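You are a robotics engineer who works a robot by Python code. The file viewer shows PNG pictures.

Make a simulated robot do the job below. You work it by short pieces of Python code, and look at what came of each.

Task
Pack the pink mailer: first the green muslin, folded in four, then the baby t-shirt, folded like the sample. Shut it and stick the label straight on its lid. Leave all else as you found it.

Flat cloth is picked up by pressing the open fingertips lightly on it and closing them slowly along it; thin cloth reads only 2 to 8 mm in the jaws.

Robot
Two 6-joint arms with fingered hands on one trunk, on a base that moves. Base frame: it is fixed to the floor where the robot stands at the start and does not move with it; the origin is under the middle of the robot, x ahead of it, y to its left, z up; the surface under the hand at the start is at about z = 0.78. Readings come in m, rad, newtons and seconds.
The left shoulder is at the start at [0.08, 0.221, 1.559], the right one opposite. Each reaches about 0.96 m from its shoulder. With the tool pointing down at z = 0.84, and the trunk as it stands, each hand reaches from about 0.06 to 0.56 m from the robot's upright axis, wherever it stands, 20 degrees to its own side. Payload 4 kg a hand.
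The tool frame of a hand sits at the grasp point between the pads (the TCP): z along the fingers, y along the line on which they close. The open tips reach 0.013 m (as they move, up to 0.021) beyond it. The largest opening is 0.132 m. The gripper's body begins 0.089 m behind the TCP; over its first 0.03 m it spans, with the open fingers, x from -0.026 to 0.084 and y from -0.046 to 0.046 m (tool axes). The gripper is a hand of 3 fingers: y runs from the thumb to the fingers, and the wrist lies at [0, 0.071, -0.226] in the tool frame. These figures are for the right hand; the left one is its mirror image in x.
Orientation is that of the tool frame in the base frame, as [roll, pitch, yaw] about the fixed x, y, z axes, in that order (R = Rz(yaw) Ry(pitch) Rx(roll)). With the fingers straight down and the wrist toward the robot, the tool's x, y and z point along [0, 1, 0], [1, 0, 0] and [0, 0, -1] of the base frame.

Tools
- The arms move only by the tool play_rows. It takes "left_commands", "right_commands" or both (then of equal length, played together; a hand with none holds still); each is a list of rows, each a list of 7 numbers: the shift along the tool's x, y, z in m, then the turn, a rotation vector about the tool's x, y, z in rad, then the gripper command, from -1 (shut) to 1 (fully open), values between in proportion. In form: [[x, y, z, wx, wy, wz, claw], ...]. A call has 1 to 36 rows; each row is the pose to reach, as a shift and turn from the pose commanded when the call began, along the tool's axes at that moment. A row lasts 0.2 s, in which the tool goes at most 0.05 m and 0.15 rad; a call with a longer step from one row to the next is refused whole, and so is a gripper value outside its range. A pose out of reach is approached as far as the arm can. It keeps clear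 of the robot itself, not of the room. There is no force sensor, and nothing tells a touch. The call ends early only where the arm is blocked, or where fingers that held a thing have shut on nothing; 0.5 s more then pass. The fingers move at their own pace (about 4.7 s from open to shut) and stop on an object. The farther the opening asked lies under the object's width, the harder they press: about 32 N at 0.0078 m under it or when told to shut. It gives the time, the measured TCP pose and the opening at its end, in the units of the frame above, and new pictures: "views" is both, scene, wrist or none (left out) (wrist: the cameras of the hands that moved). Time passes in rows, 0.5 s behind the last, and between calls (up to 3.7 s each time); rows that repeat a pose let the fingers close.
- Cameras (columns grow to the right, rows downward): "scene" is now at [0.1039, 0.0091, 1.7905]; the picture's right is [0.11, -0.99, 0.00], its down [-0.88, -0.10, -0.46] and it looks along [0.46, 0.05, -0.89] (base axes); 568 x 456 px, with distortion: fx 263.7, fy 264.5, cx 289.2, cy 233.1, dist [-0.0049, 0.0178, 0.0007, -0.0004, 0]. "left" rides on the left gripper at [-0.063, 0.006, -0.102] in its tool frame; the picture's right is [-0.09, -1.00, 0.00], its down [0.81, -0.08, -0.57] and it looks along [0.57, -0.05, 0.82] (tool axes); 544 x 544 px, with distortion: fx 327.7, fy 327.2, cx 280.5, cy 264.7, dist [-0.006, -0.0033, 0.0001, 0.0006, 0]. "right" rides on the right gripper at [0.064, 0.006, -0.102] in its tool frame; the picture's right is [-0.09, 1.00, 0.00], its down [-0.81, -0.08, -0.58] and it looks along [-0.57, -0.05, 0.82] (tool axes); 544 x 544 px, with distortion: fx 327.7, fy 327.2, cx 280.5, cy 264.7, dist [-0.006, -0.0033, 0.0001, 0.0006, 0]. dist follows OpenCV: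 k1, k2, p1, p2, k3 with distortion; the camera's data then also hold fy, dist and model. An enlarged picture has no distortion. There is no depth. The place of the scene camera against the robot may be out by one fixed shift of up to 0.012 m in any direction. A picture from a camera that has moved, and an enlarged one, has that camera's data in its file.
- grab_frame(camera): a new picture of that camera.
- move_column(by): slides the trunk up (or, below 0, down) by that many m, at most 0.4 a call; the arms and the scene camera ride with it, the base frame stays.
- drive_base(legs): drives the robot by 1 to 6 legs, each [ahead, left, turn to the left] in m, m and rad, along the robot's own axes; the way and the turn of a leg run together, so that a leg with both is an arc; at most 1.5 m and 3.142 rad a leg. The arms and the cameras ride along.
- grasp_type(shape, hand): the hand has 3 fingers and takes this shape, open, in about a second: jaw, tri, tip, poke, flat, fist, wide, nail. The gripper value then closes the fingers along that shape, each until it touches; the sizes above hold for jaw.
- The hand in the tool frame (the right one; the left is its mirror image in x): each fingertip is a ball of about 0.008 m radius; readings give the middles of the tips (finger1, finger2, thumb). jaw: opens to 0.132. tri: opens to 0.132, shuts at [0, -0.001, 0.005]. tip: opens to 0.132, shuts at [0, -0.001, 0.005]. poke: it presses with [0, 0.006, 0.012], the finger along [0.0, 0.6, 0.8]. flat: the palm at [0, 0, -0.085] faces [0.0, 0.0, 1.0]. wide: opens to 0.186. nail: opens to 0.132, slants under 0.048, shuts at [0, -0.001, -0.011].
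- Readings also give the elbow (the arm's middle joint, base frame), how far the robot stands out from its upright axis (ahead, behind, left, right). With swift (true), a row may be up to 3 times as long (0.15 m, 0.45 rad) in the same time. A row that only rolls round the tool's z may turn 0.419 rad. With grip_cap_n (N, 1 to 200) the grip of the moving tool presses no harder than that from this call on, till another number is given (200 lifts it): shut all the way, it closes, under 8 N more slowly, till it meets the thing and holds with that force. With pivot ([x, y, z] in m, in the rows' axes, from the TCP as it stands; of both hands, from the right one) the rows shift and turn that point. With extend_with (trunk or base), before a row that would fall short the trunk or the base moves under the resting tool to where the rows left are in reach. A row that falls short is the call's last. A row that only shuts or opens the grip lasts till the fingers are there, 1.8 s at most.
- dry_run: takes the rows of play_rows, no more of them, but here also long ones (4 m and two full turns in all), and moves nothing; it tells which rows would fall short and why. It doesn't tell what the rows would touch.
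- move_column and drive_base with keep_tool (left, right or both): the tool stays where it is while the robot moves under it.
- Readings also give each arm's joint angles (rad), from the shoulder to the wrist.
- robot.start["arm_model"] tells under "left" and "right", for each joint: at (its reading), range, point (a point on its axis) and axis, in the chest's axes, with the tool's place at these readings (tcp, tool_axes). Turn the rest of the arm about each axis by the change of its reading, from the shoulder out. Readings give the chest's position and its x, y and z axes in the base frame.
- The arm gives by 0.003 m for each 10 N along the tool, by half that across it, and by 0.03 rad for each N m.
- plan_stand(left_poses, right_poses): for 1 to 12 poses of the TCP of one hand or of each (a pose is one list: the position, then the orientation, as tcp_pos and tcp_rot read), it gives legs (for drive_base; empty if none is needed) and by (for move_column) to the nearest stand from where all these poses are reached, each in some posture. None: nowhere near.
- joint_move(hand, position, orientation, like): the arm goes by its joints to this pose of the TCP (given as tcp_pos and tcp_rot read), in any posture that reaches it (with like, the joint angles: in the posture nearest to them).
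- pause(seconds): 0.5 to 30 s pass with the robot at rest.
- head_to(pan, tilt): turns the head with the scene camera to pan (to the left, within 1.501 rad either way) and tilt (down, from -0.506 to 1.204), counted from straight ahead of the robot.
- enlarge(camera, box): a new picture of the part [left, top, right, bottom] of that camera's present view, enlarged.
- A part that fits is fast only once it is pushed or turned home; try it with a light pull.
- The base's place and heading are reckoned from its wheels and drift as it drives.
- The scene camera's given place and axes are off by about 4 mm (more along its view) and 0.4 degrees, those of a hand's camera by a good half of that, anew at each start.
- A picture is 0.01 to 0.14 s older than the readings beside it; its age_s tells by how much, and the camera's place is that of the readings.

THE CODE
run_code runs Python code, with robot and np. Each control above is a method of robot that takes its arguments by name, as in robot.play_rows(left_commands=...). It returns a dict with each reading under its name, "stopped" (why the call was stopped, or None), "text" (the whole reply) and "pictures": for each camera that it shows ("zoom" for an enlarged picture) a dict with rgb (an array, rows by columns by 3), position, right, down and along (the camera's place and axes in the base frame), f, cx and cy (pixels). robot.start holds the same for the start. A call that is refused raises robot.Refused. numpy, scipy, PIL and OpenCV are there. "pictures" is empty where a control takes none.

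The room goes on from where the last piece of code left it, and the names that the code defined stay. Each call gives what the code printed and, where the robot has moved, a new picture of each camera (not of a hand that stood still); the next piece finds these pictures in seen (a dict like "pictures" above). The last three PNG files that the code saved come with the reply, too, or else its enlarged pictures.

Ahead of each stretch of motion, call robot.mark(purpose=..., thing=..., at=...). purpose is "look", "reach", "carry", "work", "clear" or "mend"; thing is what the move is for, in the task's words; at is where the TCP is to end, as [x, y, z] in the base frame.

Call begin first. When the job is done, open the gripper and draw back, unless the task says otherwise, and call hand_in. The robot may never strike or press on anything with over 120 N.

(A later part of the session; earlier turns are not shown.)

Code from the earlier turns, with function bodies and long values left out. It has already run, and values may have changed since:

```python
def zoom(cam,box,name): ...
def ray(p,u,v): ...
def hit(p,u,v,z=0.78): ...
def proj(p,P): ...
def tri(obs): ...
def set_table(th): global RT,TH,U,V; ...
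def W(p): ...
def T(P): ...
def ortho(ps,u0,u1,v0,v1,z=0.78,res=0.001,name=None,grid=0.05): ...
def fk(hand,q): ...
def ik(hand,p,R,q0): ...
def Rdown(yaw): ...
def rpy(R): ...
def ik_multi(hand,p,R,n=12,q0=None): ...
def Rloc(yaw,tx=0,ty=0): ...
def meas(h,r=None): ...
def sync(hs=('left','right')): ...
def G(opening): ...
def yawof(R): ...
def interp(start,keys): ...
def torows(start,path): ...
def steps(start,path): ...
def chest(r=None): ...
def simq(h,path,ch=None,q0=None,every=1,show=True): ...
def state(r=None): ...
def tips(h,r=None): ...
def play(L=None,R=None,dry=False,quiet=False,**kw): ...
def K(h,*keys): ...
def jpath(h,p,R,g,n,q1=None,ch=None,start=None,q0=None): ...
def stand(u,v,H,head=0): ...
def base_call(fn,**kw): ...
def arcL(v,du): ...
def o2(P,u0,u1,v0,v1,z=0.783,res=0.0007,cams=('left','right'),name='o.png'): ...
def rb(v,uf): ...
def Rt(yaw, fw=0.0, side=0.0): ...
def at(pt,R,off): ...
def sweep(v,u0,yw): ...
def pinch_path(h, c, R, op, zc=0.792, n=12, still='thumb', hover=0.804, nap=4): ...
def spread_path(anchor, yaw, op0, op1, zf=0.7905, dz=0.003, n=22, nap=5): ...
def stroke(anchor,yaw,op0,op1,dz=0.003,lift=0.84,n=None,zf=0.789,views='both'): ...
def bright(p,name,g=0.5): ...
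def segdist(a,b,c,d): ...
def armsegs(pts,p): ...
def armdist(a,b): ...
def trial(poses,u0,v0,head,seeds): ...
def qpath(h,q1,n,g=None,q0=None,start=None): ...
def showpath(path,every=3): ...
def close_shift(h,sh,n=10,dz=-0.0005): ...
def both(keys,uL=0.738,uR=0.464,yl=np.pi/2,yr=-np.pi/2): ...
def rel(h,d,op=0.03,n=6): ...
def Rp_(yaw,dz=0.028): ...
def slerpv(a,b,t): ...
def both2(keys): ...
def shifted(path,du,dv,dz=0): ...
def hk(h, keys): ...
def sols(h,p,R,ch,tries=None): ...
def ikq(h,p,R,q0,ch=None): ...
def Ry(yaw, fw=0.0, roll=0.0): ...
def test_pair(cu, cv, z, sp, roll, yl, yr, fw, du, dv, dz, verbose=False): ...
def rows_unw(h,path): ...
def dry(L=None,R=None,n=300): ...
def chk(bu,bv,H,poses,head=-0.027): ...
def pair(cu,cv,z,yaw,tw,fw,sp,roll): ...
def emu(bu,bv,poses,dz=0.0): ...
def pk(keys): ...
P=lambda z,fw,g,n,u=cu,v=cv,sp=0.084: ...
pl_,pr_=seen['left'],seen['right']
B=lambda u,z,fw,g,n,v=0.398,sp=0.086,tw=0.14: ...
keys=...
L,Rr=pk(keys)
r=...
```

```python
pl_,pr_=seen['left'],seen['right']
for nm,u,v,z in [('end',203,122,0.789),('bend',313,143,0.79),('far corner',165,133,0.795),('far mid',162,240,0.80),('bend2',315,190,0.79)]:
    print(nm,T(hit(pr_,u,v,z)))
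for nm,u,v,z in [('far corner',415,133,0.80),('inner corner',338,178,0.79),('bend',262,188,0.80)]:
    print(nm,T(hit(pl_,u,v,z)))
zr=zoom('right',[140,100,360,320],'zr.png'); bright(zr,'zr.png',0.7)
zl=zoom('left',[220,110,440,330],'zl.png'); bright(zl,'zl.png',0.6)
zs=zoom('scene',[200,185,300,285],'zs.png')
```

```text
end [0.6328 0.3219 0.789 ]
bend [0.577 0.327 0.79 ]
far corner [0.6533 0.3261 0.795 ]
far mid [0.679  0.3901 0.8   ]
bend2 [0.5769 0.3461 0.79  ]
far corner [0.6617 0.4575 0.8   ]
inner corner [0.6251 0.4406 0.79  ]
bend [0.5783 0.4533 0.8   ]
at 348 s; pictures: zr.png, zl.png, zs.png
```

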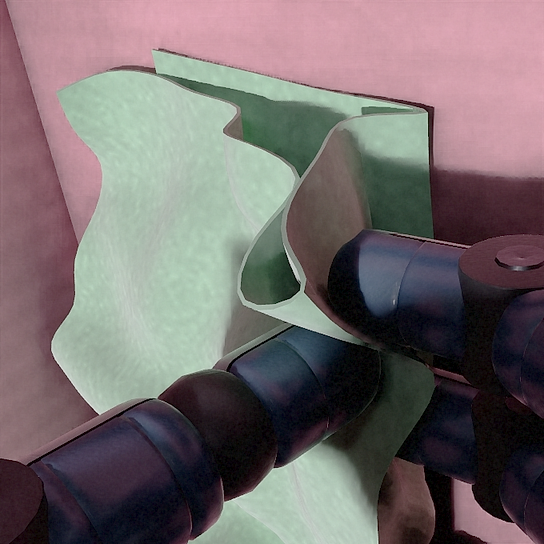

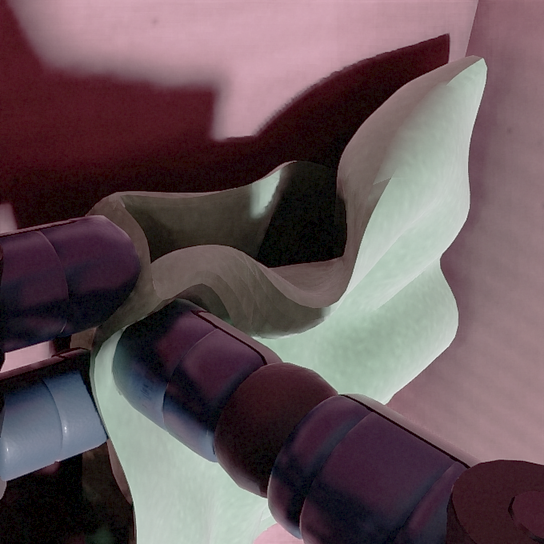

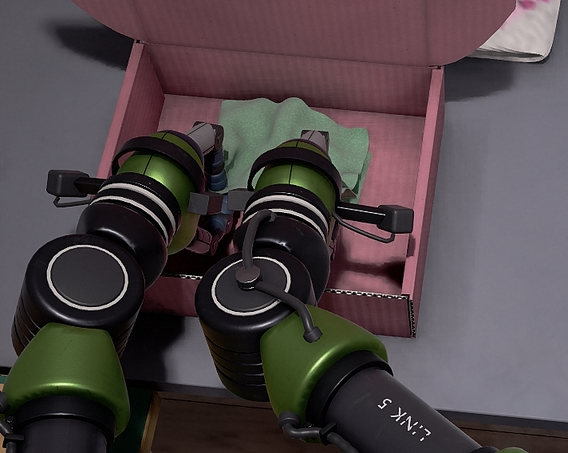

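```python
pR,RR_=meas('right')
def onplane(p,u,v,P0,n):
    d=ray(p,u,v); o=np.array(p['position'])
    d=np.array(d[1]) if isinstance(d,tuple) else np.array(d)
    d=d.reshape(-1)[:3]
    t=((P0-o)@n)/(d@n); return o+t*d
for nm,u,v,x in [('distal',349,205,0.023),('knuckle',440,252,0.024),('knuckle outer',481,262,0.024),('prox outer',505,330,0.022),('prox outer2',540,430,0.022),('distal outer',380,215,0.022),('thumb kn',117,305,0.012),('thumb outer',78,322,0.012),('thumb prox',30,510,0.010)]:
    P=onplane(pr_,u,v,pR+RR_[:,0]*x,RR_[:,0]); print(nm,np.round(RR_.T@(P-pR),4),np.round(T(P),3))
```

```text
distal [ 0.023   0.0207 -0.0185] [0.548 0.331 0.825]
knuckle [ 0.024   0.0344 -0.0458] [0.522 0.33  0.841]
knuckle outer [ 0.024   0.0404 -0.0502] [0.515 0.33  0.841]
prox outer [ 0.022   0.037  -0.0657] [0.51  0.331 0.856]
prox outer2 [ 0.022   0.0326 -0.0814] [0.505 0.331 0.872]
distal outer [ 0.022   0.0278 -0.0239] [0.539 0.332 0.826]
thumb kn [ 0.012  -0.0402 -0.0409] [0.588 0.342 0.876]
thumb outer [ 0.012  -0.0477 -0.0461] [0.592 0.342 0.885]
thumb prox [ 0.01   -0.0364 -0.0837] [0.562 0.343 0.911]
at 348 s; pictures: none, as the robot has not moved
```

```python
keys=[B(0.547,0.819,0.45,-1,5),B(0.548,0.815,0.43,-1,2),B(0.552,0.818,0.43,G(0.026),4)]
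keys2=[B(0.546,0.835,0.46,G(0.028),3),B(0.525,0.875,0.48,G(0.03),3),B(0.51,0.95,0.3,G(0.04),5,sp=0.10)]
L,Rr=pk(keys+keys2)
if dry(L,Rr):
    r=play(L[:11],Rr[:11],quiet=True)
    robot.mark(purpose='clear',thing='green muslin',at=list(L[-1][0]))
    r=play(L[11:],Rr[11:],views='both')
    o2(r['pictures'],0.45,0.71,0.25,0.54,z=0.79,res=0.0006)
    zs=zoom('scene',[200,185,300,285],'zs.png')
```

```text
dry ok
t 352.8 stopped None base [0.1355, 0.1446, -0.657] chestz 1.4482
left T [0.5098 0.4471 0.9502] err [-0.0002 -0.0009  0.0002] rerr 0.002 yaw 3.00 z [ 0.29 -0.06 -0.96] open 0.0387 q [ 0.24 -0.29  2.17  0.38 -0.95  2.74]
right T [0.5101 0.3471 0.9502] err [ 0.0001 -0.0009  0.0002] rerr 0.002 yaw -3.14 z [ 0.3   0.02 -0.96] open 0.0375 q [-0.96  0.22  1.62 -0.79 -1.21 -2.17]
at 353 s; pictures: scene, right, left, o.png, zs.png
```

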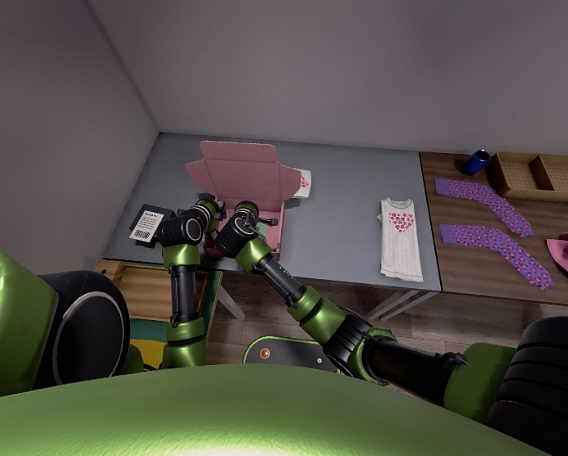

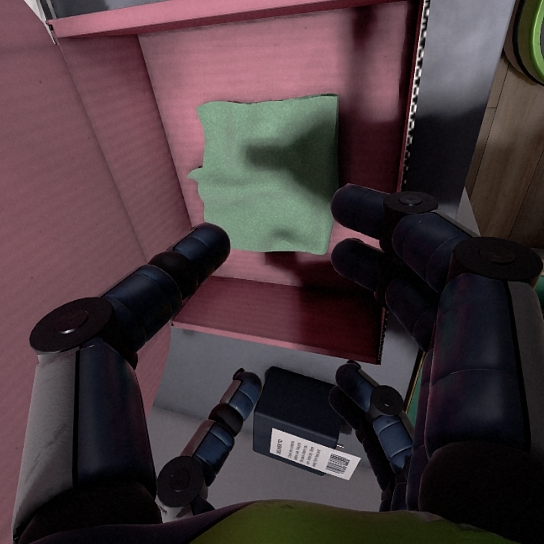

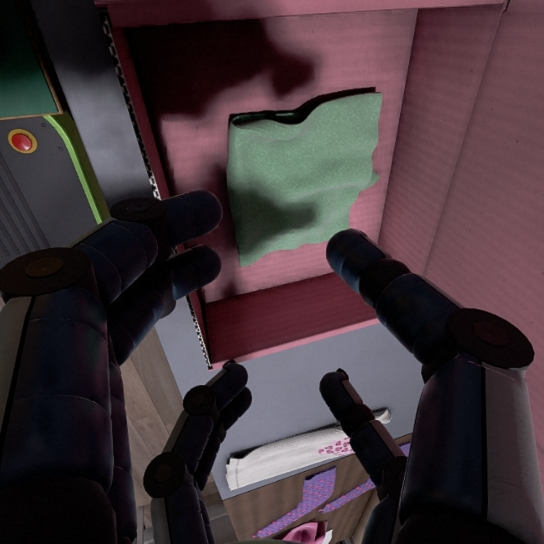

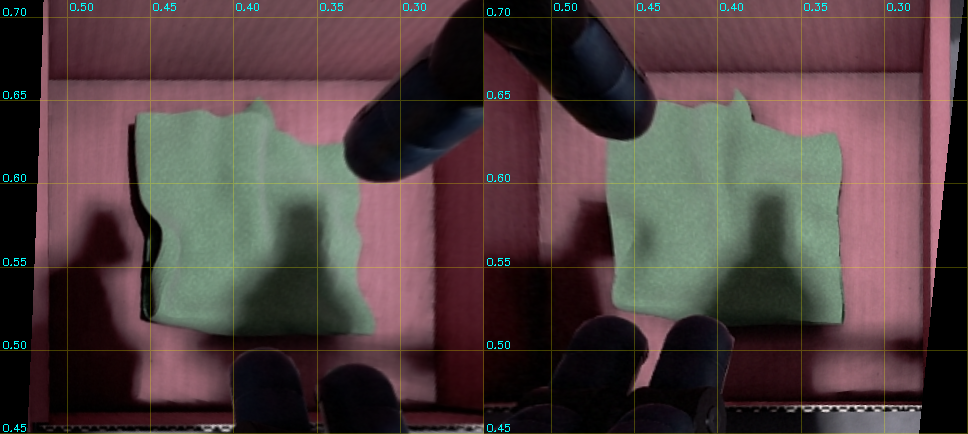

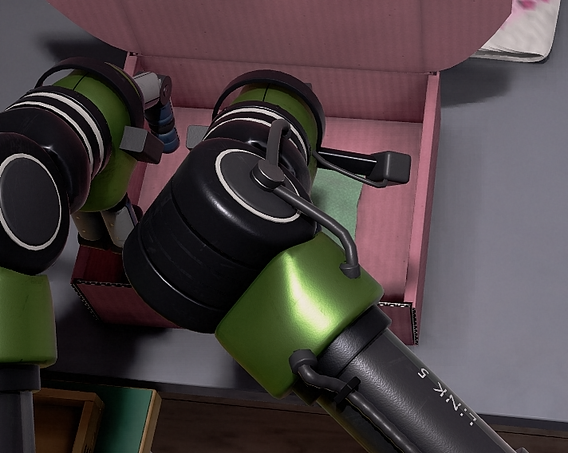

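```python
robot.mark(purpose='reach',thing='baby t-shirt',at=list(W([0.607,-0.12,0.795])))
r=base_call(robot.drive_base,legs=[[0.070,-0.529,0.0]])
print(T(np.array(list(r['robot x, y, heading'][:2])+[0])))
sync()
Pz={c:robot.grab_frame(camera=c)['pictures'][c] for c in ('left','right')}
o2(Pz,0.40,0.82,-0.30,-0.04,z=0.785,res=0.0007)
```

```text
t 356.4 stopped None base [-0.1284, -0.3041, -0.662] chestz 1.4482
left T [ 0.5585 -0.0777  0.9502] err [0. 0. 0.] rerr 0.000 yaw 2.99 z [ 0.29 -0.06 -0.96] open 0.0387 q [ 0.24 -0.29  2.17  0.38 -0.95  2.74]
right T [ 0.5576 -0.1774  0.9502] err [0. 0. 0.] rerr 0.000 yaw 3.13 z [ 0.3   0.02 -0.96] open 0.0375 q [-0.96  0.22  1.62 -0.79 -1.21 -2.17]
[ 0.0709 -0.3224  0.    ]
at 356 s; pictures: scene, right, left, o.png
```

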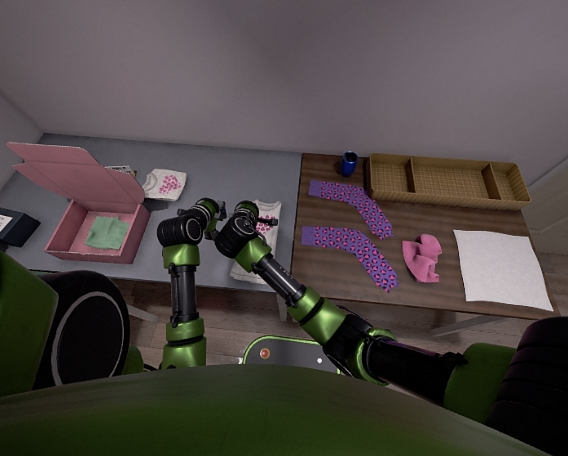

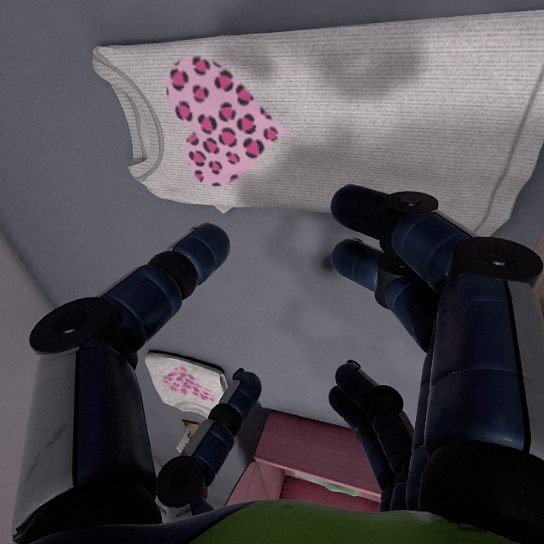

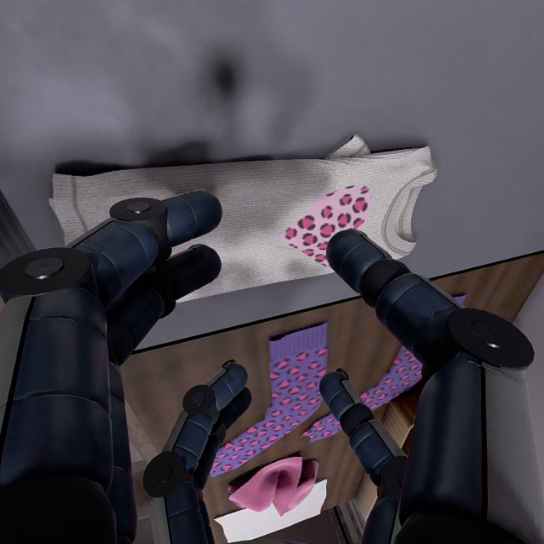

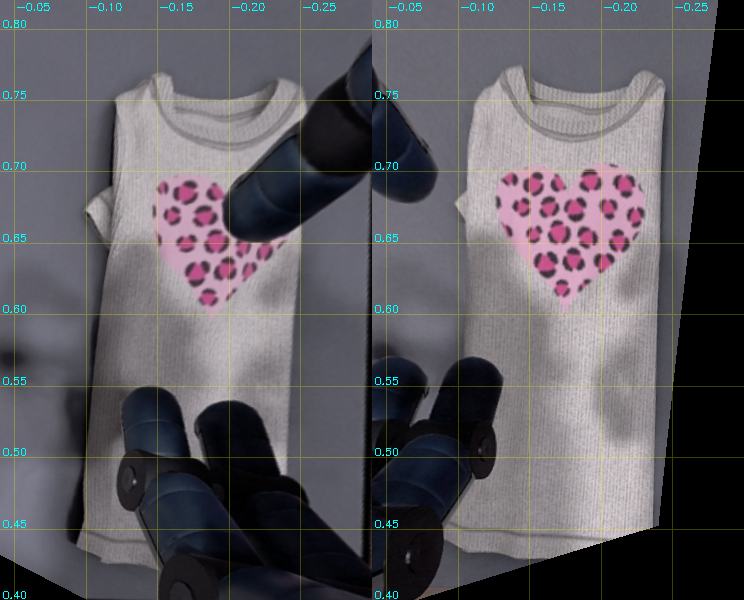

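```python
cu,cv=0.592,-0.175
P=lambda z,fw,g,n,u=cu,v=cv,sp=0.094:(u,v,z,3.097,0.11,fw,sp,0.0,g,n)
L,Rr=pk([P(0.86,0.05,G(0.040),6,u=0.585,v=-0.168),P(0.806,-0.028,G(0.040),4),P(0.7937,-0.028,G(0.040),4),P(0.7937,-0.028,G(0.040),1),P(0.7932,-0.028,-1,11),P(0.7932,-0.028,-1,2)])
simq('left',L,every=6)
if dry(L,Rr):
    r=play(L[:15],Rr[:15],quiet=True,views='wrist'); print(tips('left'),tips('right'))
```

```text
l 5 [ 0.04 -0.1   1.81  0.12 -0.97  2.97] err 0.0000 elb [ 0.16 -0.11  1.07] wr [ 0.51 -0.11  1.08]
l 11 [ 0.01 -0.03  1.57  0.1  -0.88  2.99] err 0.0000 elb [ 0.19 -0.11  1.07] wr [ 0.53 -0.12  1.03]
l 17 [ 0.01 -0.02  1.55  0.1  -0.87  2.98] err 0.0000 elb [ 0.19 -0.11  1.07] wr [ 0.53 -0.12  1.02]
l 23 [ 0.01 -0.02  1.55  0.1  -0.87  2.98] err 0.0000 elb [ 0.19 -0.11  1.07] wr [ 0.53 -0.12  1.02]
l 27 [ 0.01 -0.02  1.55  0.1  -0.87  2.98] err 0.0000 elb [ 0.19 -0.11  1.07] wr [ 0.53 -0.12  1.02]
dry ok
[[ 0.5691 -0.1125  0.7922]
 [ 0.5654 -0.1361  0.7935]
 [ 0.6223 -0.1332  0.7937]] [[ 0.5617 -0.2319  0.7926]
 [ 0.5629 -0.2081  0.7924]
 [ 0.6182 -0.2221  0.793 ]]
at 360 s; pictures: scene, right, left
```

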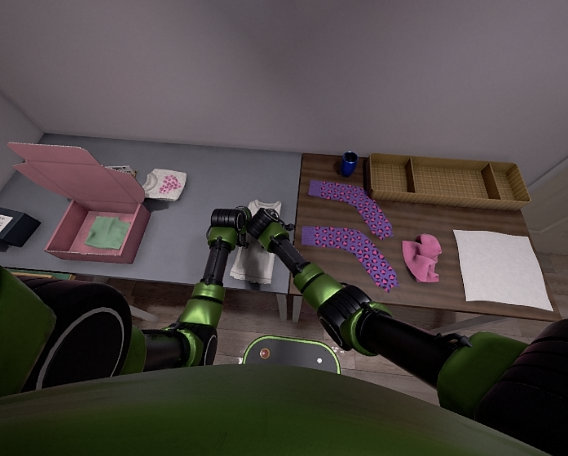

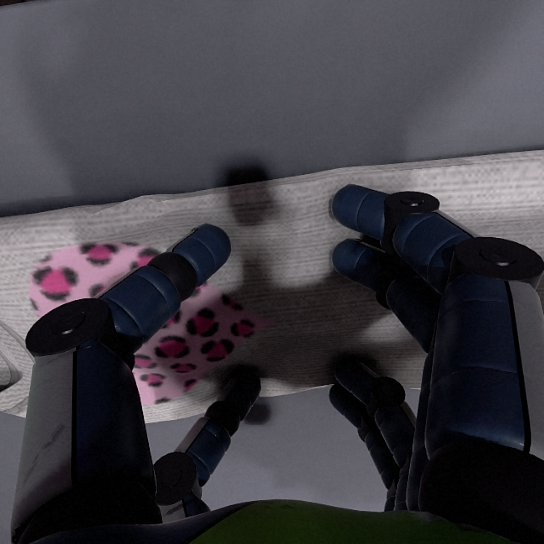

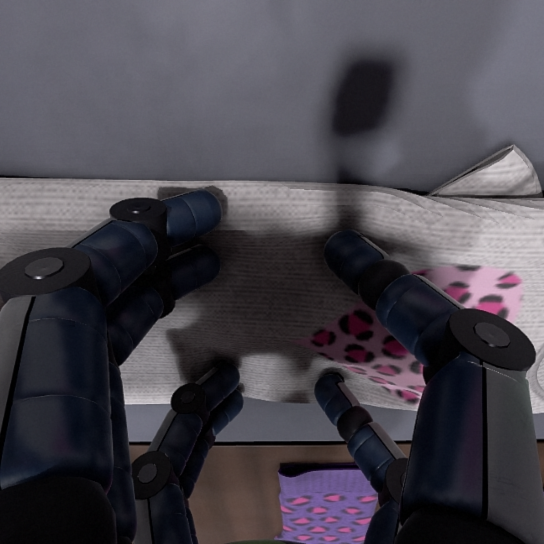

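```python
L,Rr=pk([P(0.7938,-0.028,-1,11),P(0.7938,-0.028,-1,2),(cu,cv+0.005,0.84,3.097,0.11,0.03,0.095,0.0,-1,5)])
if dry(L,Rr):
    robot.mark(purpose='work',thing='baby t-shirt (half fold)',at=list(L[-1][0]))
    r=play(L,Rr,views='wrist'); print(tips('left'),tips('right'))
```

```text
dry ok
t 365.7 stopped None base [-0.1285, -0.3041, -0.662] chestz 1.4482
left T [ 0.593  -0.1221  0.8403] err [-0.0011  0.0005  0.0003] rerr 0.003 yaw 2.99 z [ 0.03 -0.   -1.  ] open 0.0112 q [ 0.03 -0.08  1.74  0.11 -0.94  2.97]
right T [ 0.5894 -0.2171  0.8396] err [-0.0005  0.0004 -0.0004] rerr 0.005 yaw 3.10 z [ 0.03  0.   -1.  ] open 0.0143 q [-0.78  0.32  1.25 -0.56 -1.07 -2.22]
[[ 0.5871 -0.109   0.8378]
 [ 0.581  -0.1325  0.8365]
 [ 0.6012 -0.1233  0.841 ]] [[ 0.5787 -0.2281  0.8368]
 [ 0.5792 -0.2045  0.8361]
 [ 0.5973 -0.2172  0.8393]]
at 366 s; pictures: scene, right, left
```

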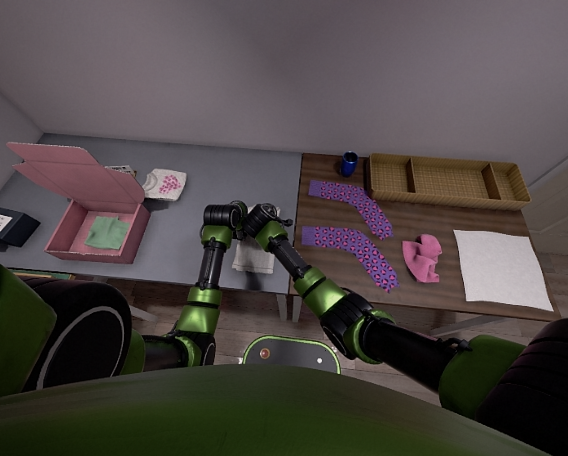

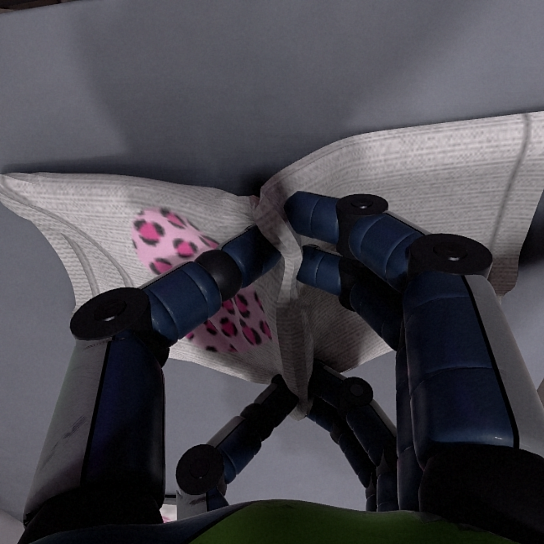

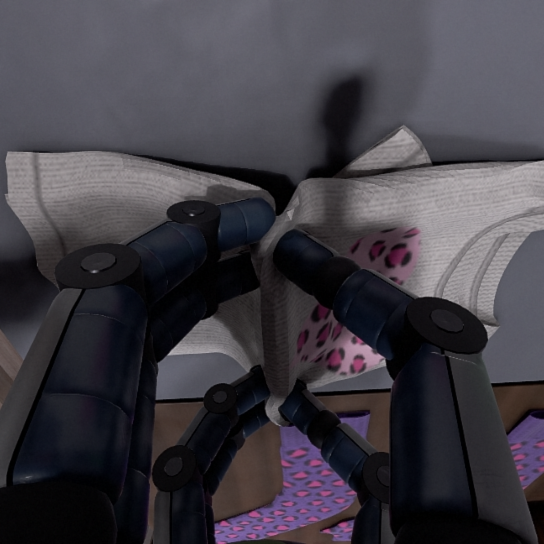

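```python
L,Rr=pk([(cu-0.003,cv+0.015,0.90,3.097,0.11,0.08,0.096,0.0,-1,4),(cu-0.008,cv+0.03,0.97,3.10,0.12,0.15,0.096,0.0,-1,5),(cu-0.01,cv+0.05,1.035,3.115,0.14,0.25,0.096,0.0,-1,5)])
simq('left',L,every=3)
if dry(L,Rr):
    r=play(L,Rr,views='both'); print(tips('left'),tips('right'))
    zl=zoom('left',[140,60,420,340],'zl.png'); bright(zl,'zl.png',0.7)
    zr=zoom('right',[140,60,420,340],'zr.png'); bright(zr,'zr.png',0.7)
```

```text
l 2 [ 0.06 -0.09  1.87  0.13 -1.02  2.95] err 0.0000 elb [ 0.16 -0.1   1.07] wr [ 0.51 -0.1   1.11]
l 5 [ 0.09 -0.11  2.    0.16 -1.1   2.93] err 0.0000 elb [ 0.16 -0.1   1.07] wr [ 0.5  -0.09  1.14]
l 8 [ 0.12 -0.11  2.12  0.19 -1.18  2.91] err 0.0000 elb [ 0.16 -0.1   1.07] wr [ 0.48 -0.08  1.18]
l 11 [ 0.17 -0.11  2.22  0.24 -1.23  2.88] err 0.0000 elb [ 0.16 -0.1   1.07] wr [ 0.47 -0.07  1.21]
l 13 [ 0.21 -0.1   2.28  0.28 -1.27  2.86] err 0.0000 elb [ 0.16 -0.1   1.07] wr [ 0.46 -0.06  1.24]
dry ok
t 369.1 stopped None base [-0.1285, -0.3041, -0.662] chestz 1.4482
left T [ 0.5832 -0.0763  1.0351] err [-0.0001  0.0007  0.0001] rerr 0.004 yaw 2.98 z [ 0.24 -0.04 -0.97] open 0.0109 q [ 0.21 -0.1   2.29  0.28 -1.28  2.87]
right T [ 0.5803 -0.1729  1.035 ] err [-0.0004  0.0001  0.    ] rerr 0.002 yaw 3.12 z [ 0.25 -0.01 -0.97] open 0.0136 q [-0.92  0.36  1.7  -0.7  -1.4  -2.36]
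[[ 0.5781 -0.0633  1.0309]
 [ 0.5721 -0.0867  1.0292]
 [ 0.5899 -0.0782  1.0366]] [[ 0.5708 -0.1841  1.03  ]
 [ 0.5723 -0.1608  1.0294]
 [ 0.5881 -0.1729  1.0365]]
at 370 s; pictures: scene, right, left, zl.png, zr.png
```

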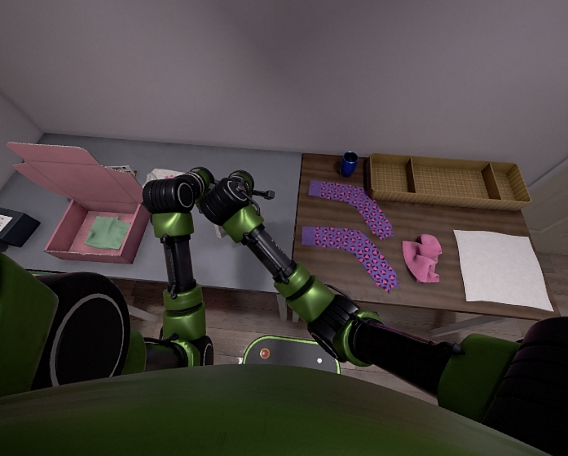

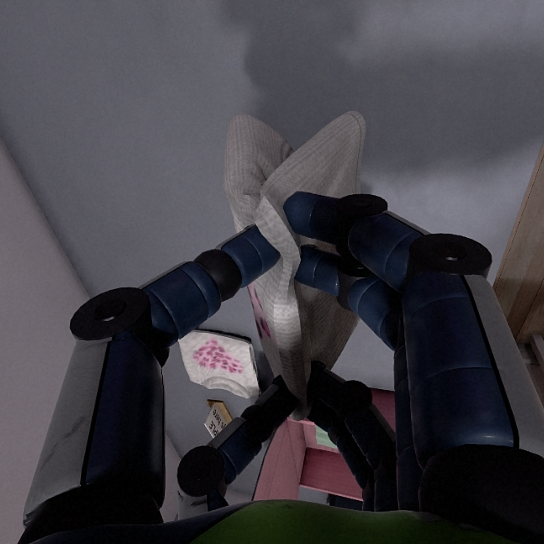

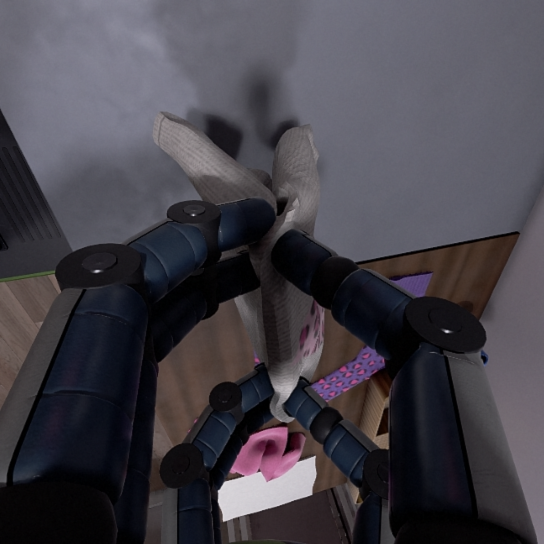

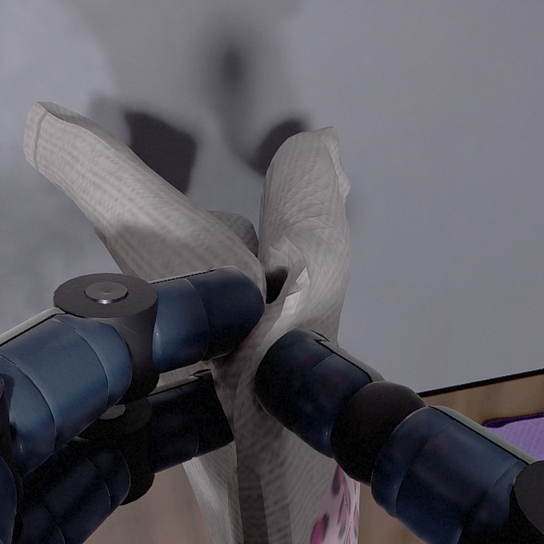

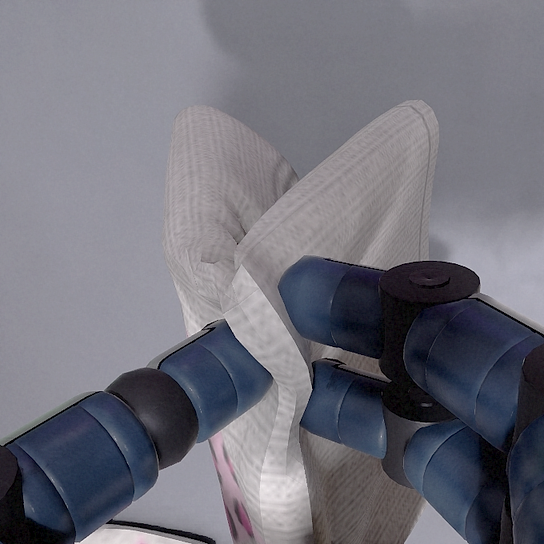

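```python
pl_,pr_=seen['left'],seen['right']
for z in (0.87,0.885,0.90):
    print(z,'hemL',T(hit(pl_,160,115,z)),'hemR',T(hit(pr_,358,112,z)),'shL',T(hit(pl_,305,127,z)),'shR',T(hit(pr_,243,115,z)))
for px in [(357,325),(350,335),(335,358)]:
    P_,e=tri([(pl_,160,115),(pr_,*px)]); print(px,T(P_),np.round(e,4))
zr=zoom('right',[220,240,400,420],'zr.png'); bright(zr,'zr.png',0.6)
zl=zoom('left',[200,240,380,420],'zl.png'); bright(zl,'zl.png',0.6)
zs=zoom('scene',[180,170,280,270],'zs.png')
```

```text
0.87 hemL [ 0.5366 -0.0592  0.87  ] hemR [ 0.5637 -0.1845  0.87  ] shL [ 0.6433 -0.0813  0.87  ] shR [ 0.6524 -0.1889  0.87  ]
0.885 hemL [ 0.538  -0.0563  0.885 ] hemR [ 0.5628 -0.1874  0.885 ] shL [ 0.6387 -0.0771  0.885 ] shR [ 0.6464 -0.1915  0.885 ]
0.9 hemL [ 0.5395 -0.0534  0.9   ] hemR [ 0.5619 -0.1903  0.9   ] shL [ 0.634  -0.0729  0.9   ] shR [ 0.6405 -0.1942  0.9   ]
(357, 325) [ 0.551  -0.0449  0.9471] [0.0069 0.0069]
(350, 335) [ 0.5538 -0.0433  0.9571] [0.0087 0.0087]
(335, 358) [ 0.5592 -0.04    0.9785] [0.0122 0.0122]
at 370 s; pictures: zr.png, zl.png, zs.png
```

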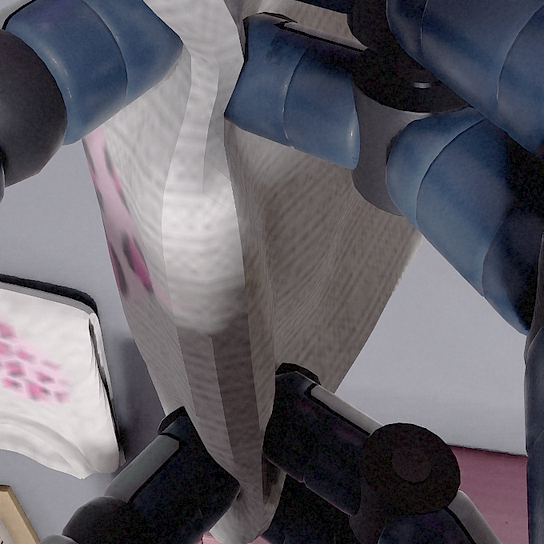

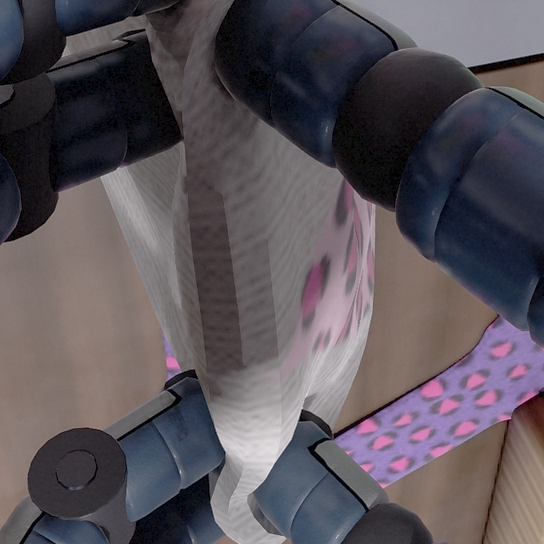

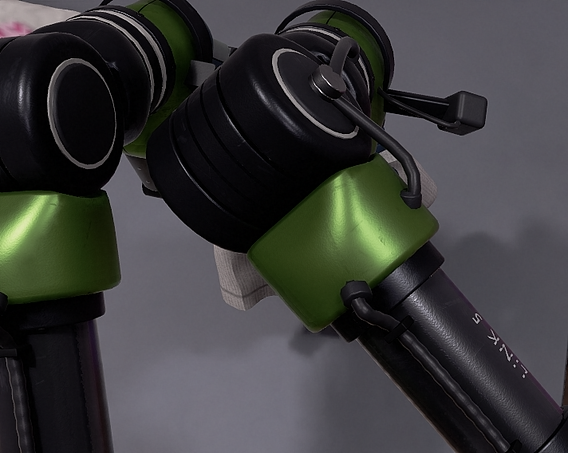

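```python
L,Rr=pk([(0.625,cv+0.06,1.03,3.125,0.13,0.8,0.097,0.0,-1,7)])
simq('left',L,every=3); simq('right',Rr,every=3)
if dry(L,Rr):
    robot.mark(purpose='carry',thing='baby t-shirt',at=list(L[-1][0]))
    r=play(L,Rr,views='both')
```

```text
l 2 [ 0.26 -0.21  2.26  0.42 -0.94  2.74] err 0.0000 elb [ 0.12 -0.11  1.07] wr [ 0.44 -0.05  1.2 ]
l 5 [ 0.3  -0.28  2.19  0.72 -0.62  2.46] err 0.0000 elb [ 0.09 -0.12  1.08] wr [ 0.42 -0.04  1.15]
l 6 [ 0.31 -0.3   2.15  0.89 -0.54  2.3 ] err 0.0000 elb [ 0.09 -0.12  1.08] wr [ 0.42 -0.04  1.14]
r 2 [-0.96  0.3   1.66 -0.93 -1.2  -2.22] err 0.0000 elb [ 0.23 -0.43  1.1 ] wr [ 0.43 -0.17  1.2 ]
r 5 [-1.    0.26  1.59 -1.22 -1.05 -1.99] err 0.0000 elb [ 0.22 -0.44  1.1 ] wr [ 0.42 -0.16  1.15]
r 6 [-1.    0.25  1.55 -1.33 -1.01 -1.89] err 0.0000 elb [ 0.22 -0.44  1.09] wr [ 0.41 -0.16  1.14]
dry ok
t 372.8 stopped None base [-0.1285, -0.3041, -0.662] chestz 1.4481
left T [ 0.6249 -0.0664  1.0302] err [-0.0009  0.0001  0.0002] rerr 0.005 yaw 3.00 z [ 0.71 -0.11 -0.7 ] open 0.0105 q [ 0.31 -0.31  2.16  0.89 -0.54  2.3 ]
right T [ 0.6237 -0.1641  1.0301] err [-0.0005 -0.0006  0.0001] rerr 0.003 yaw 3.12 z [ 0.72 -0.01 -0.7 ] open 0.0133 q [-1.    0.24  1.56 -1.33 -1.01 -1.89]
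at 373 s; pictures: scene, right, left
```

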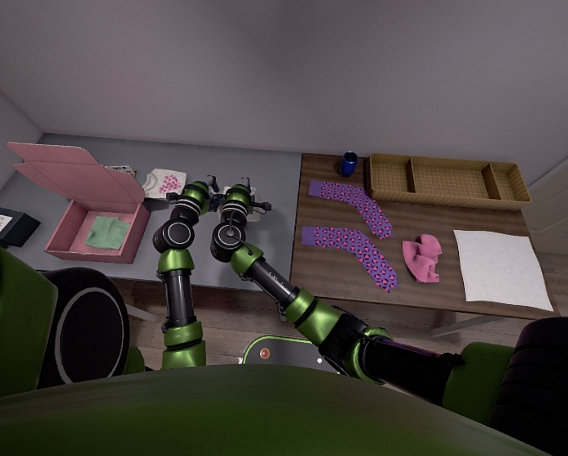

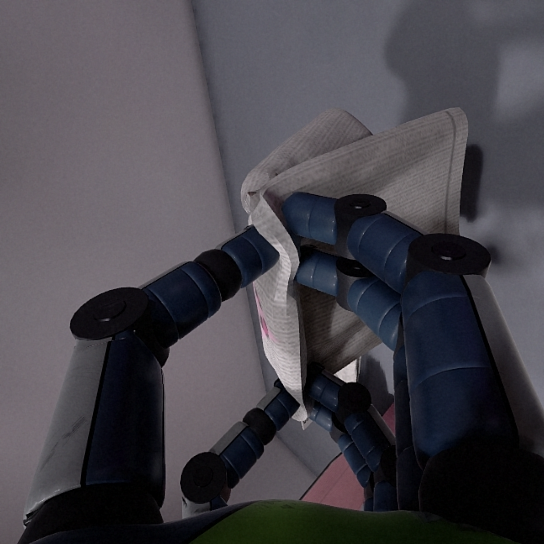

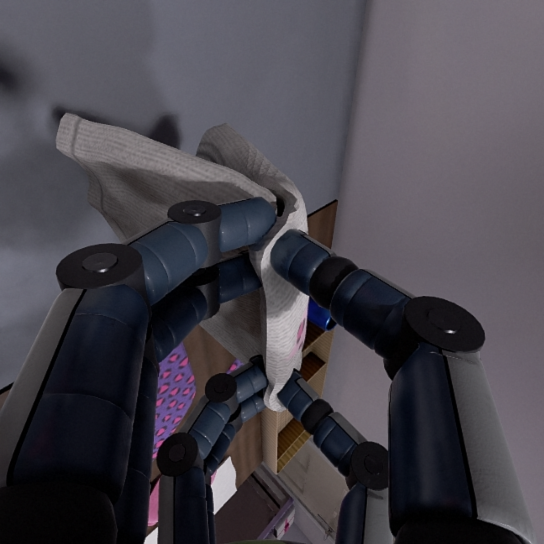

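```python
pl_,pr_=seen['left'],seen['right']
for z in (0.87,0.885,0.90):
    print(z,'hemL',T(hit(pl_,66,114,z)),'hemR',T(hit(pr_,463,108,z)),'hemMid',T(hit(pl_,100,212,z)),T(hit(pr_,461,215,z)),'shL',T(hit(pl_,218,124,z)),'shR',T(hit(pr_,338,110,z)))
# hem corner from its known distance to the pinch (about 0.15)
for nm,p,px,h in [('hemL',pl_,(66,114),'left'),('hemR',pr_,(463,108),'right'),('shL',pl_,(218,124),'left'),('shR',pr_,(338,110),'right')]:
    for Ld in (0.14,0.15):
        zz=np.linspace(0.84,0.98,141); d=[abs(np.linalg.norm((T(hit(p,*px,z))-T(meas(h)[0]))[[0,2]])-Ld) for z in zz]
        print(nm,Ld,T(hit(p,*px,zz[int(np.argmin(d))])))
```

```text
0.87 hemL [ 0.6108 -0.0492  0.87  ] hemR [ 0.6276 -0.1805  0.87  ] hemMid [ 0.6069 -0.1132  0.87  ] [ 0.6154 -0.1122  0.87  ] shL [ 0.7147 -0.0796  0.87  ] shR [ 0.722  -0.1751  0.87  ]
0.885 hemL [ 0.6072 -0.0454  0.885 ] hemR [ 0.6222 -0.1835  0.885 ] hemMid [ 0.6036 -0.1051  0.885 ] [ 0.6108 -0.1197  0.885 ] shL [ 0.7043 -0.0738  0.885 ] shR [ 0.7103 -0.1784  0.885 ]
0.9 hemL [ 0.6036 -0.0416  0.9   ] hemR [ 0.6167 -0.1866  0.9   ] hemMid [ 0.6003 -0.0971  0.9   ] [ 0.6062 -0.1272  0.9   ] shL [ 0.6938 -0.068   0.9   ] shR [ 0.6986 -0.1818  0.9   ]
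hemL 0.14 [ 0.6056 -0.0437  0.892 ]
hemL 0.15 [ 0.6082 -0.0464  0.881 ]
hemR 0.14 [ 0.6203 -0.1845  0.89  ]
hemR 0.15 [ 0.624  -0.1825  0.88  ]
shL 0.14 [ 0.6896 -0.0657  0.906 ]
shL 0.15 [ 0.6952 -0.0688  0.898 ]
shR 0.14 [ 0.6924 -0.1836  0.908 ]
shR 0.15 [ 0.6986 -0.1818  0.9   ]
at 373 s; pictures: none, as the robot has not moved
```

```python
robot.mark(purpose='carry',thing='baby t-shirt',at=list(W([0.563,0.45,1.03])))
r=base_call(robot.drive_base,legs=[[-0.085,0.520,0.0]])
print(T(np.array(list(r['robot x, y, heading'][:2])+[0])))
sync()
zs=zoom('scene',[190,170,310,290],'zs.png')
```

```text
t 376.7 stopped None base [0.1218, 0.1512, -0.663] chestz 1.4482
left T [0.5668 0.451  1.0299] err [0. 0. 0.] rerr 0.000 yaw 3.00 z [ 0.71 -0.11 -0.7 ] open 0.0105 q [ 0.31 -0.31  2.16  0.89 -0.54  2.3 ]
right T [0.5659 0.3537 1.03  ] err [0. 0. 0.] rerr 0.000 yaw 3.13 z [ 0.72 -0.01 -0.7 ] open 0.0136 q [-1.    0.25  1.56 -1.33 -1.01 -1.9 ]
[0.0121 0.1938 0.    ]
at 377 s; pictures: scene, right, left, zs.png
```

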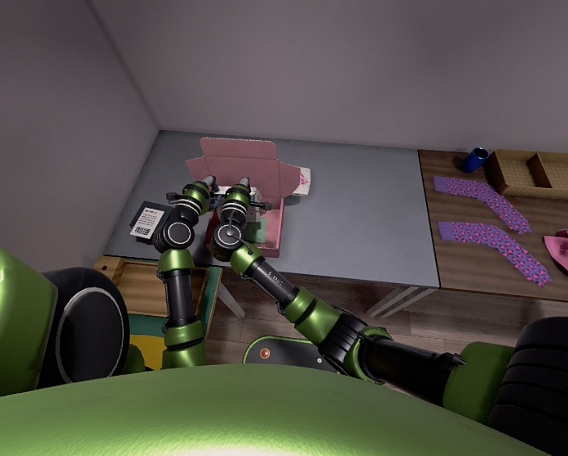

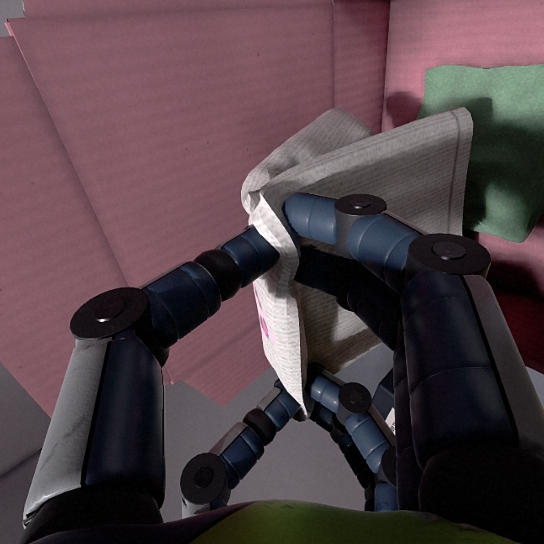

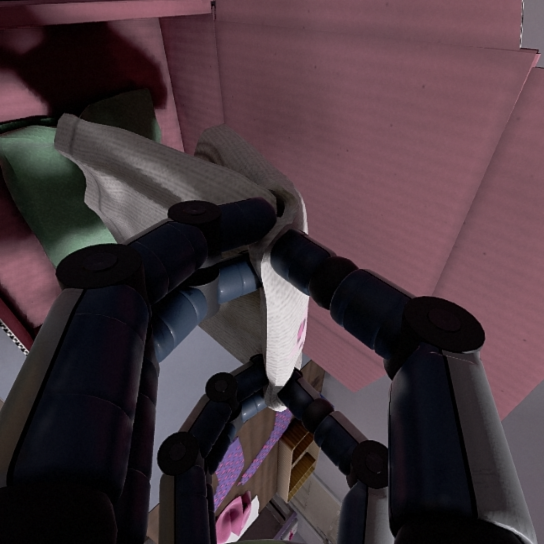

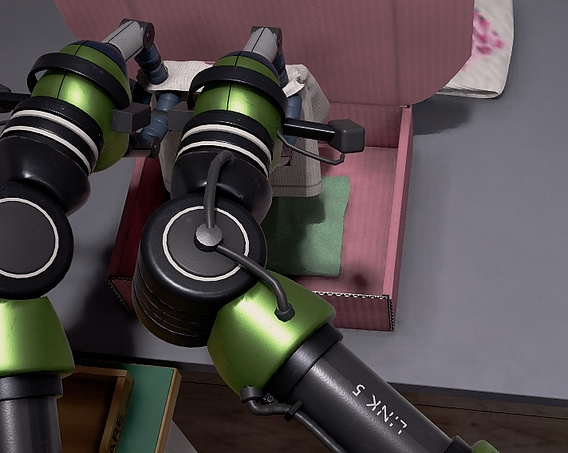

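```python
pl_,pr_=seen['left'],seen['right']
for nm,p,u,v,z in [('floor back',pr_,389,5,0.7865),('floor back',pr_,383,125,0.7865),('floor back L corner',pl_,159,18,0.7865),('floor back',pl_,183,145,0.7865),('hinge',pr_,331,5,0.858),('hinge',pr_,333,105,0.858),('hinge L corner',pl_,213,14,0.858),('hinge',pl_,223,120,0.858),('left wall inner top',pl_,10,22,0.858),('musl',pr_,427,68,0.792),('musl',pr_,523,241,0.792),('musl',pl_,150,90,0.792),('front top',pl_,10,335,0.858)]:
    print(nm,T(hit(p,u,v,z)))
for nm,u,v in [('fr',410,104),('nr',393,297),('nl',109,275)]: print(nm,T(hit(zs,u,v,0.858)))
```

```text
floor back [0.6741 0.2758 0.7865]
floor back [0.6725 0.3715 0.7865]
floor back L corner [0.6689 0.5018 0.7865]
floor back [0.6673 0.3953 0.7865]
hinge [0.6786 0.2735 0.858 ]
hinge [0.6782 0.3406 0.858 ]
hinge L corner [0.6721 0.5069 0.858 ]
hinge [0.6701 0.4349 0.858 ]
left wall inner top [0.5471 0.511  0.858 ]
musl [0.6319 0.3226 0.792 ]
musl [0.5283 0.4533 0.792 ]
musl [0.6434 0.4524 0.792 ]
front top [0.4626 0.3354 0.858 ]
fr [0.6926 0.2613 0.858 ]
nr [0.4812 0.2603 0.858 ]
nl [0.4856 0.5202 0.858 ]
at 377 s; pictures: none, as the robot has not moved
```

```python
S=lambda u,z,fw,g,n,v=0.390,sp=0.097,tw=0.12:(u,v,z,np.pi,tw,fw,sp,0.0,g,n)
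L,Rr=pk([S(0.578,0.985,0.92,-1,4),S(0.595,0.962,1.0,-1,3),S(0.64,0.955,1.08,-1,5)])
simq('left',L,every=3); simq('right',Rr,every=3)
if dry(L,Rr):
    robot.mark(purpose='carry',thing='baby t-shirt',at=list(W([0.515,0.438,0.82])))
    r=play(L,Rr,views='both')
    bright(r['pictures']['left'],'lb.png',0.7); bright(r['pictures']['right'],'rb.png',0.7)
    zs=zoom('scene',[190,170,310,290],'zs.png')
```

```text
l 2 [ 0.26 -0.32  2.01  1.29 -0.36  1.87] err 0.0000 elb [0.02 0.4  1.08] wr [0.36 0.47 1.08]
l 5 [ 0.24 -0.3   1.86  1.9  -0.33  1.25] err 0.0000 elb [0.03 0.4  1.08] wr [0.36 0.47 1.04]
l 8 [ 0.23 -0.24  1.74  2.21 -0.38  0.94] err 0.0000 elb [0.05 0.4  1.07] wr [0.38 0.47 1.01]
l 11 [ 0.22 -0.17  1.63  2.39 -0.42  0.76] err 0.0000 elb [0.08 0.41 1.07] wr [0.41 0.47 1.  ]
r 2 [-0.99  0.22  1.44 -1.53 -0.94 -1.67] err 0.0000 elb [0.15 0.07 1.09] wr [0.36 0.35 1.08]
r 5 [-0.97  0.24  1.29 -1.73 -0.93 -1.43] err 0.0000 elb [0.16 0.07 1.09] wr [0.36 0.34 1.04]
r 8 [-0.93  0.29  1.14 -1.88 -0.93 -1.27] err 0.0000 elb [0.17 0.08 1.1 ] wr [0.38 0.34 1.01]
r 11 [-0.9   0.36  0.99 -2.01 -0.94 -1.13] err 0.0000 elb [0.19 0.1  1.11] wr [0.41 0.34 1.  ]
dry ok
t 380.7 stopped None base [0.1219, 0.1512, -0.663] chestz 1.4482
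left T [0.6399 0.4381 0.9546] err [-0.0001 -0.0004 -0.0004] rerr 0.004 yaw 3.01 z [ 0.87 -0.11 -0.47] open 0.0105 q [ 0.22 -0.18  1.65  2.38 -0.43  0.77]
right T [0.6399 0.3413 0.9552] err [-0.0001 -0.0002  0.0002] rerr 0.003 yaw -3.14 z [ 0.88 -0.   -0.47] open 0.0133 q [-0.9   0.35  1.01 -2.   -0.94 -1.14]
at 381 s; pictures: scene, right, left, lb.png, rb.png, zs.png
```

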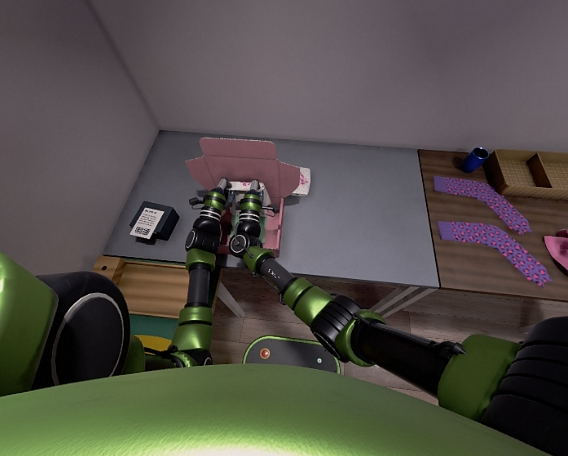

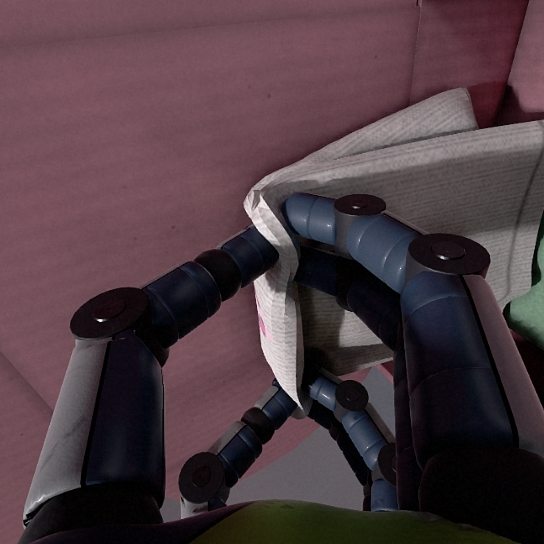

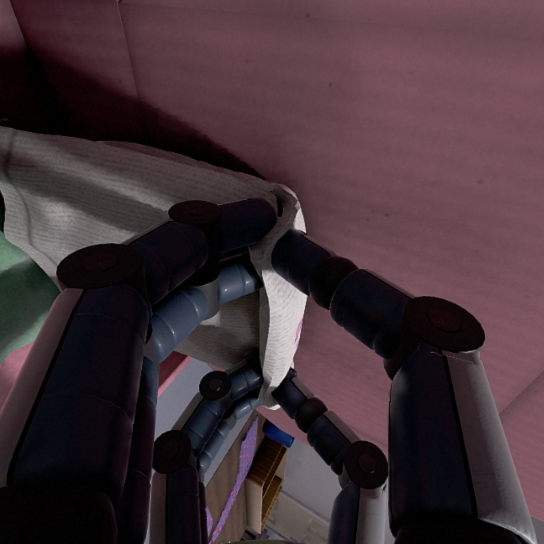

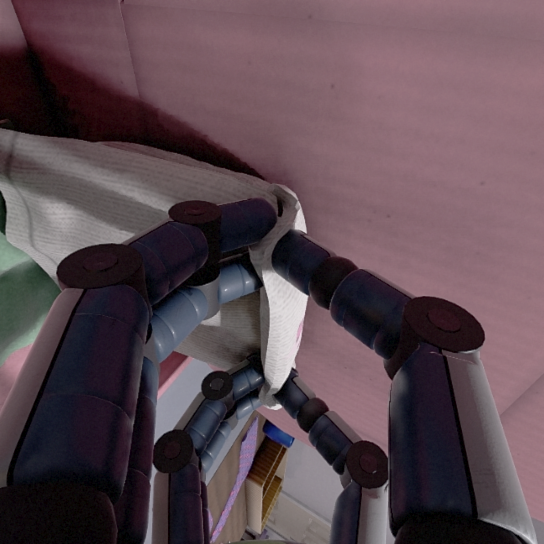

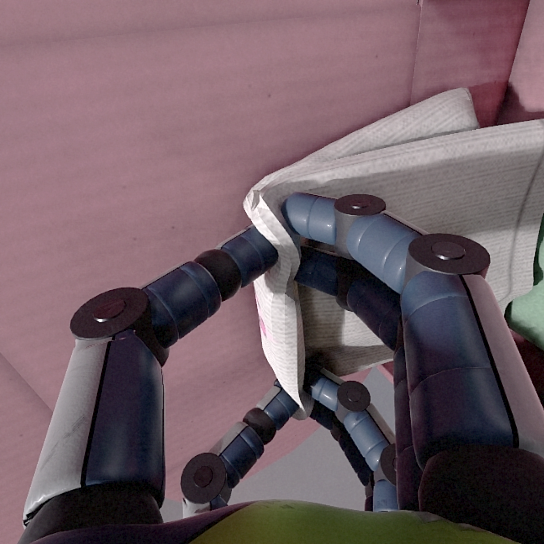

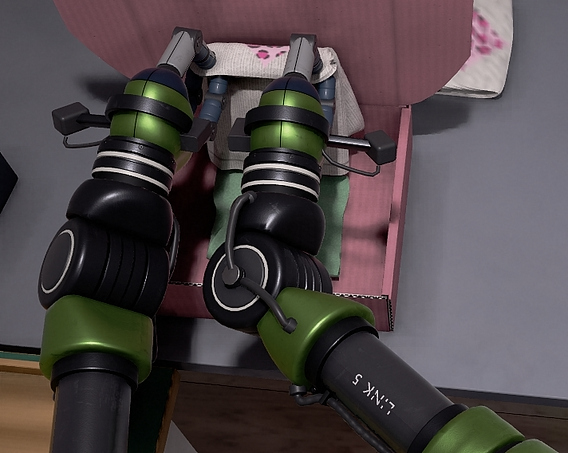

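```python
pl_,pr_=seen['left'],seen['right']
off=np.array([0.6926-0.676,0.2613-0.2625,0])
for z in (0.80,0.81,0.82):
    print(z,'scene hemR',T(hit(zs,349,173,z))-[0.012,0,0],'hemL',T(hit(zs,214,168,z))-[0.012,0,0],'| cams',T(hit(pr_,533,280,z)),T(hit(pr_,543,245,z)),T(hit(pl_,3,200,z)),T(hit(pl_,3,235,z)))
def onu(p,u,v,uu):
    return T(onplane(p,u,v,W([uu,0,0]),W([1,0,0])-W([0,0,0])))
print('collar',onu(pr_,468,88,0.668),onu(pr_,478,128,0.668))
```

```text
0.8 scene hemR [0.6314 0.3209 0.8   ] hemL [0.628  0.4605 0.8   ] | cams [0.6189 0.4133 0.8   ] [0.6214 0.3895 0.8   ] [0.6188 0.4204 0.8   ] [0.6101 0.4031 0.8   ]
0.81 scene hemR [0.6254 0.3195 0.81  ] hemL [0.6221 0.4576 0.81  ] | cams [0.6153 0.4064 0.81  ] [0.6176 0.3839 0.81  ] [0.6155 0.425  0.81  ] [0.6073 0.4086 0.81  ]
0.82 scene hemR [0.6194 0.3182 0.82  ] hemL [0.6161 0.4546 0.82  ] | cams [0.6117 0.3996 0.82  ] [0.6139 0.3783 0.82  ] [0.6123 0.4296 0.82  ] [0.6045 0.4141 0.82  ]
collar [0.668  0.3086 0.8292] [0.668  0.3308 0.8135]
at 381 s; pictures: none, as the robot has not moved
```

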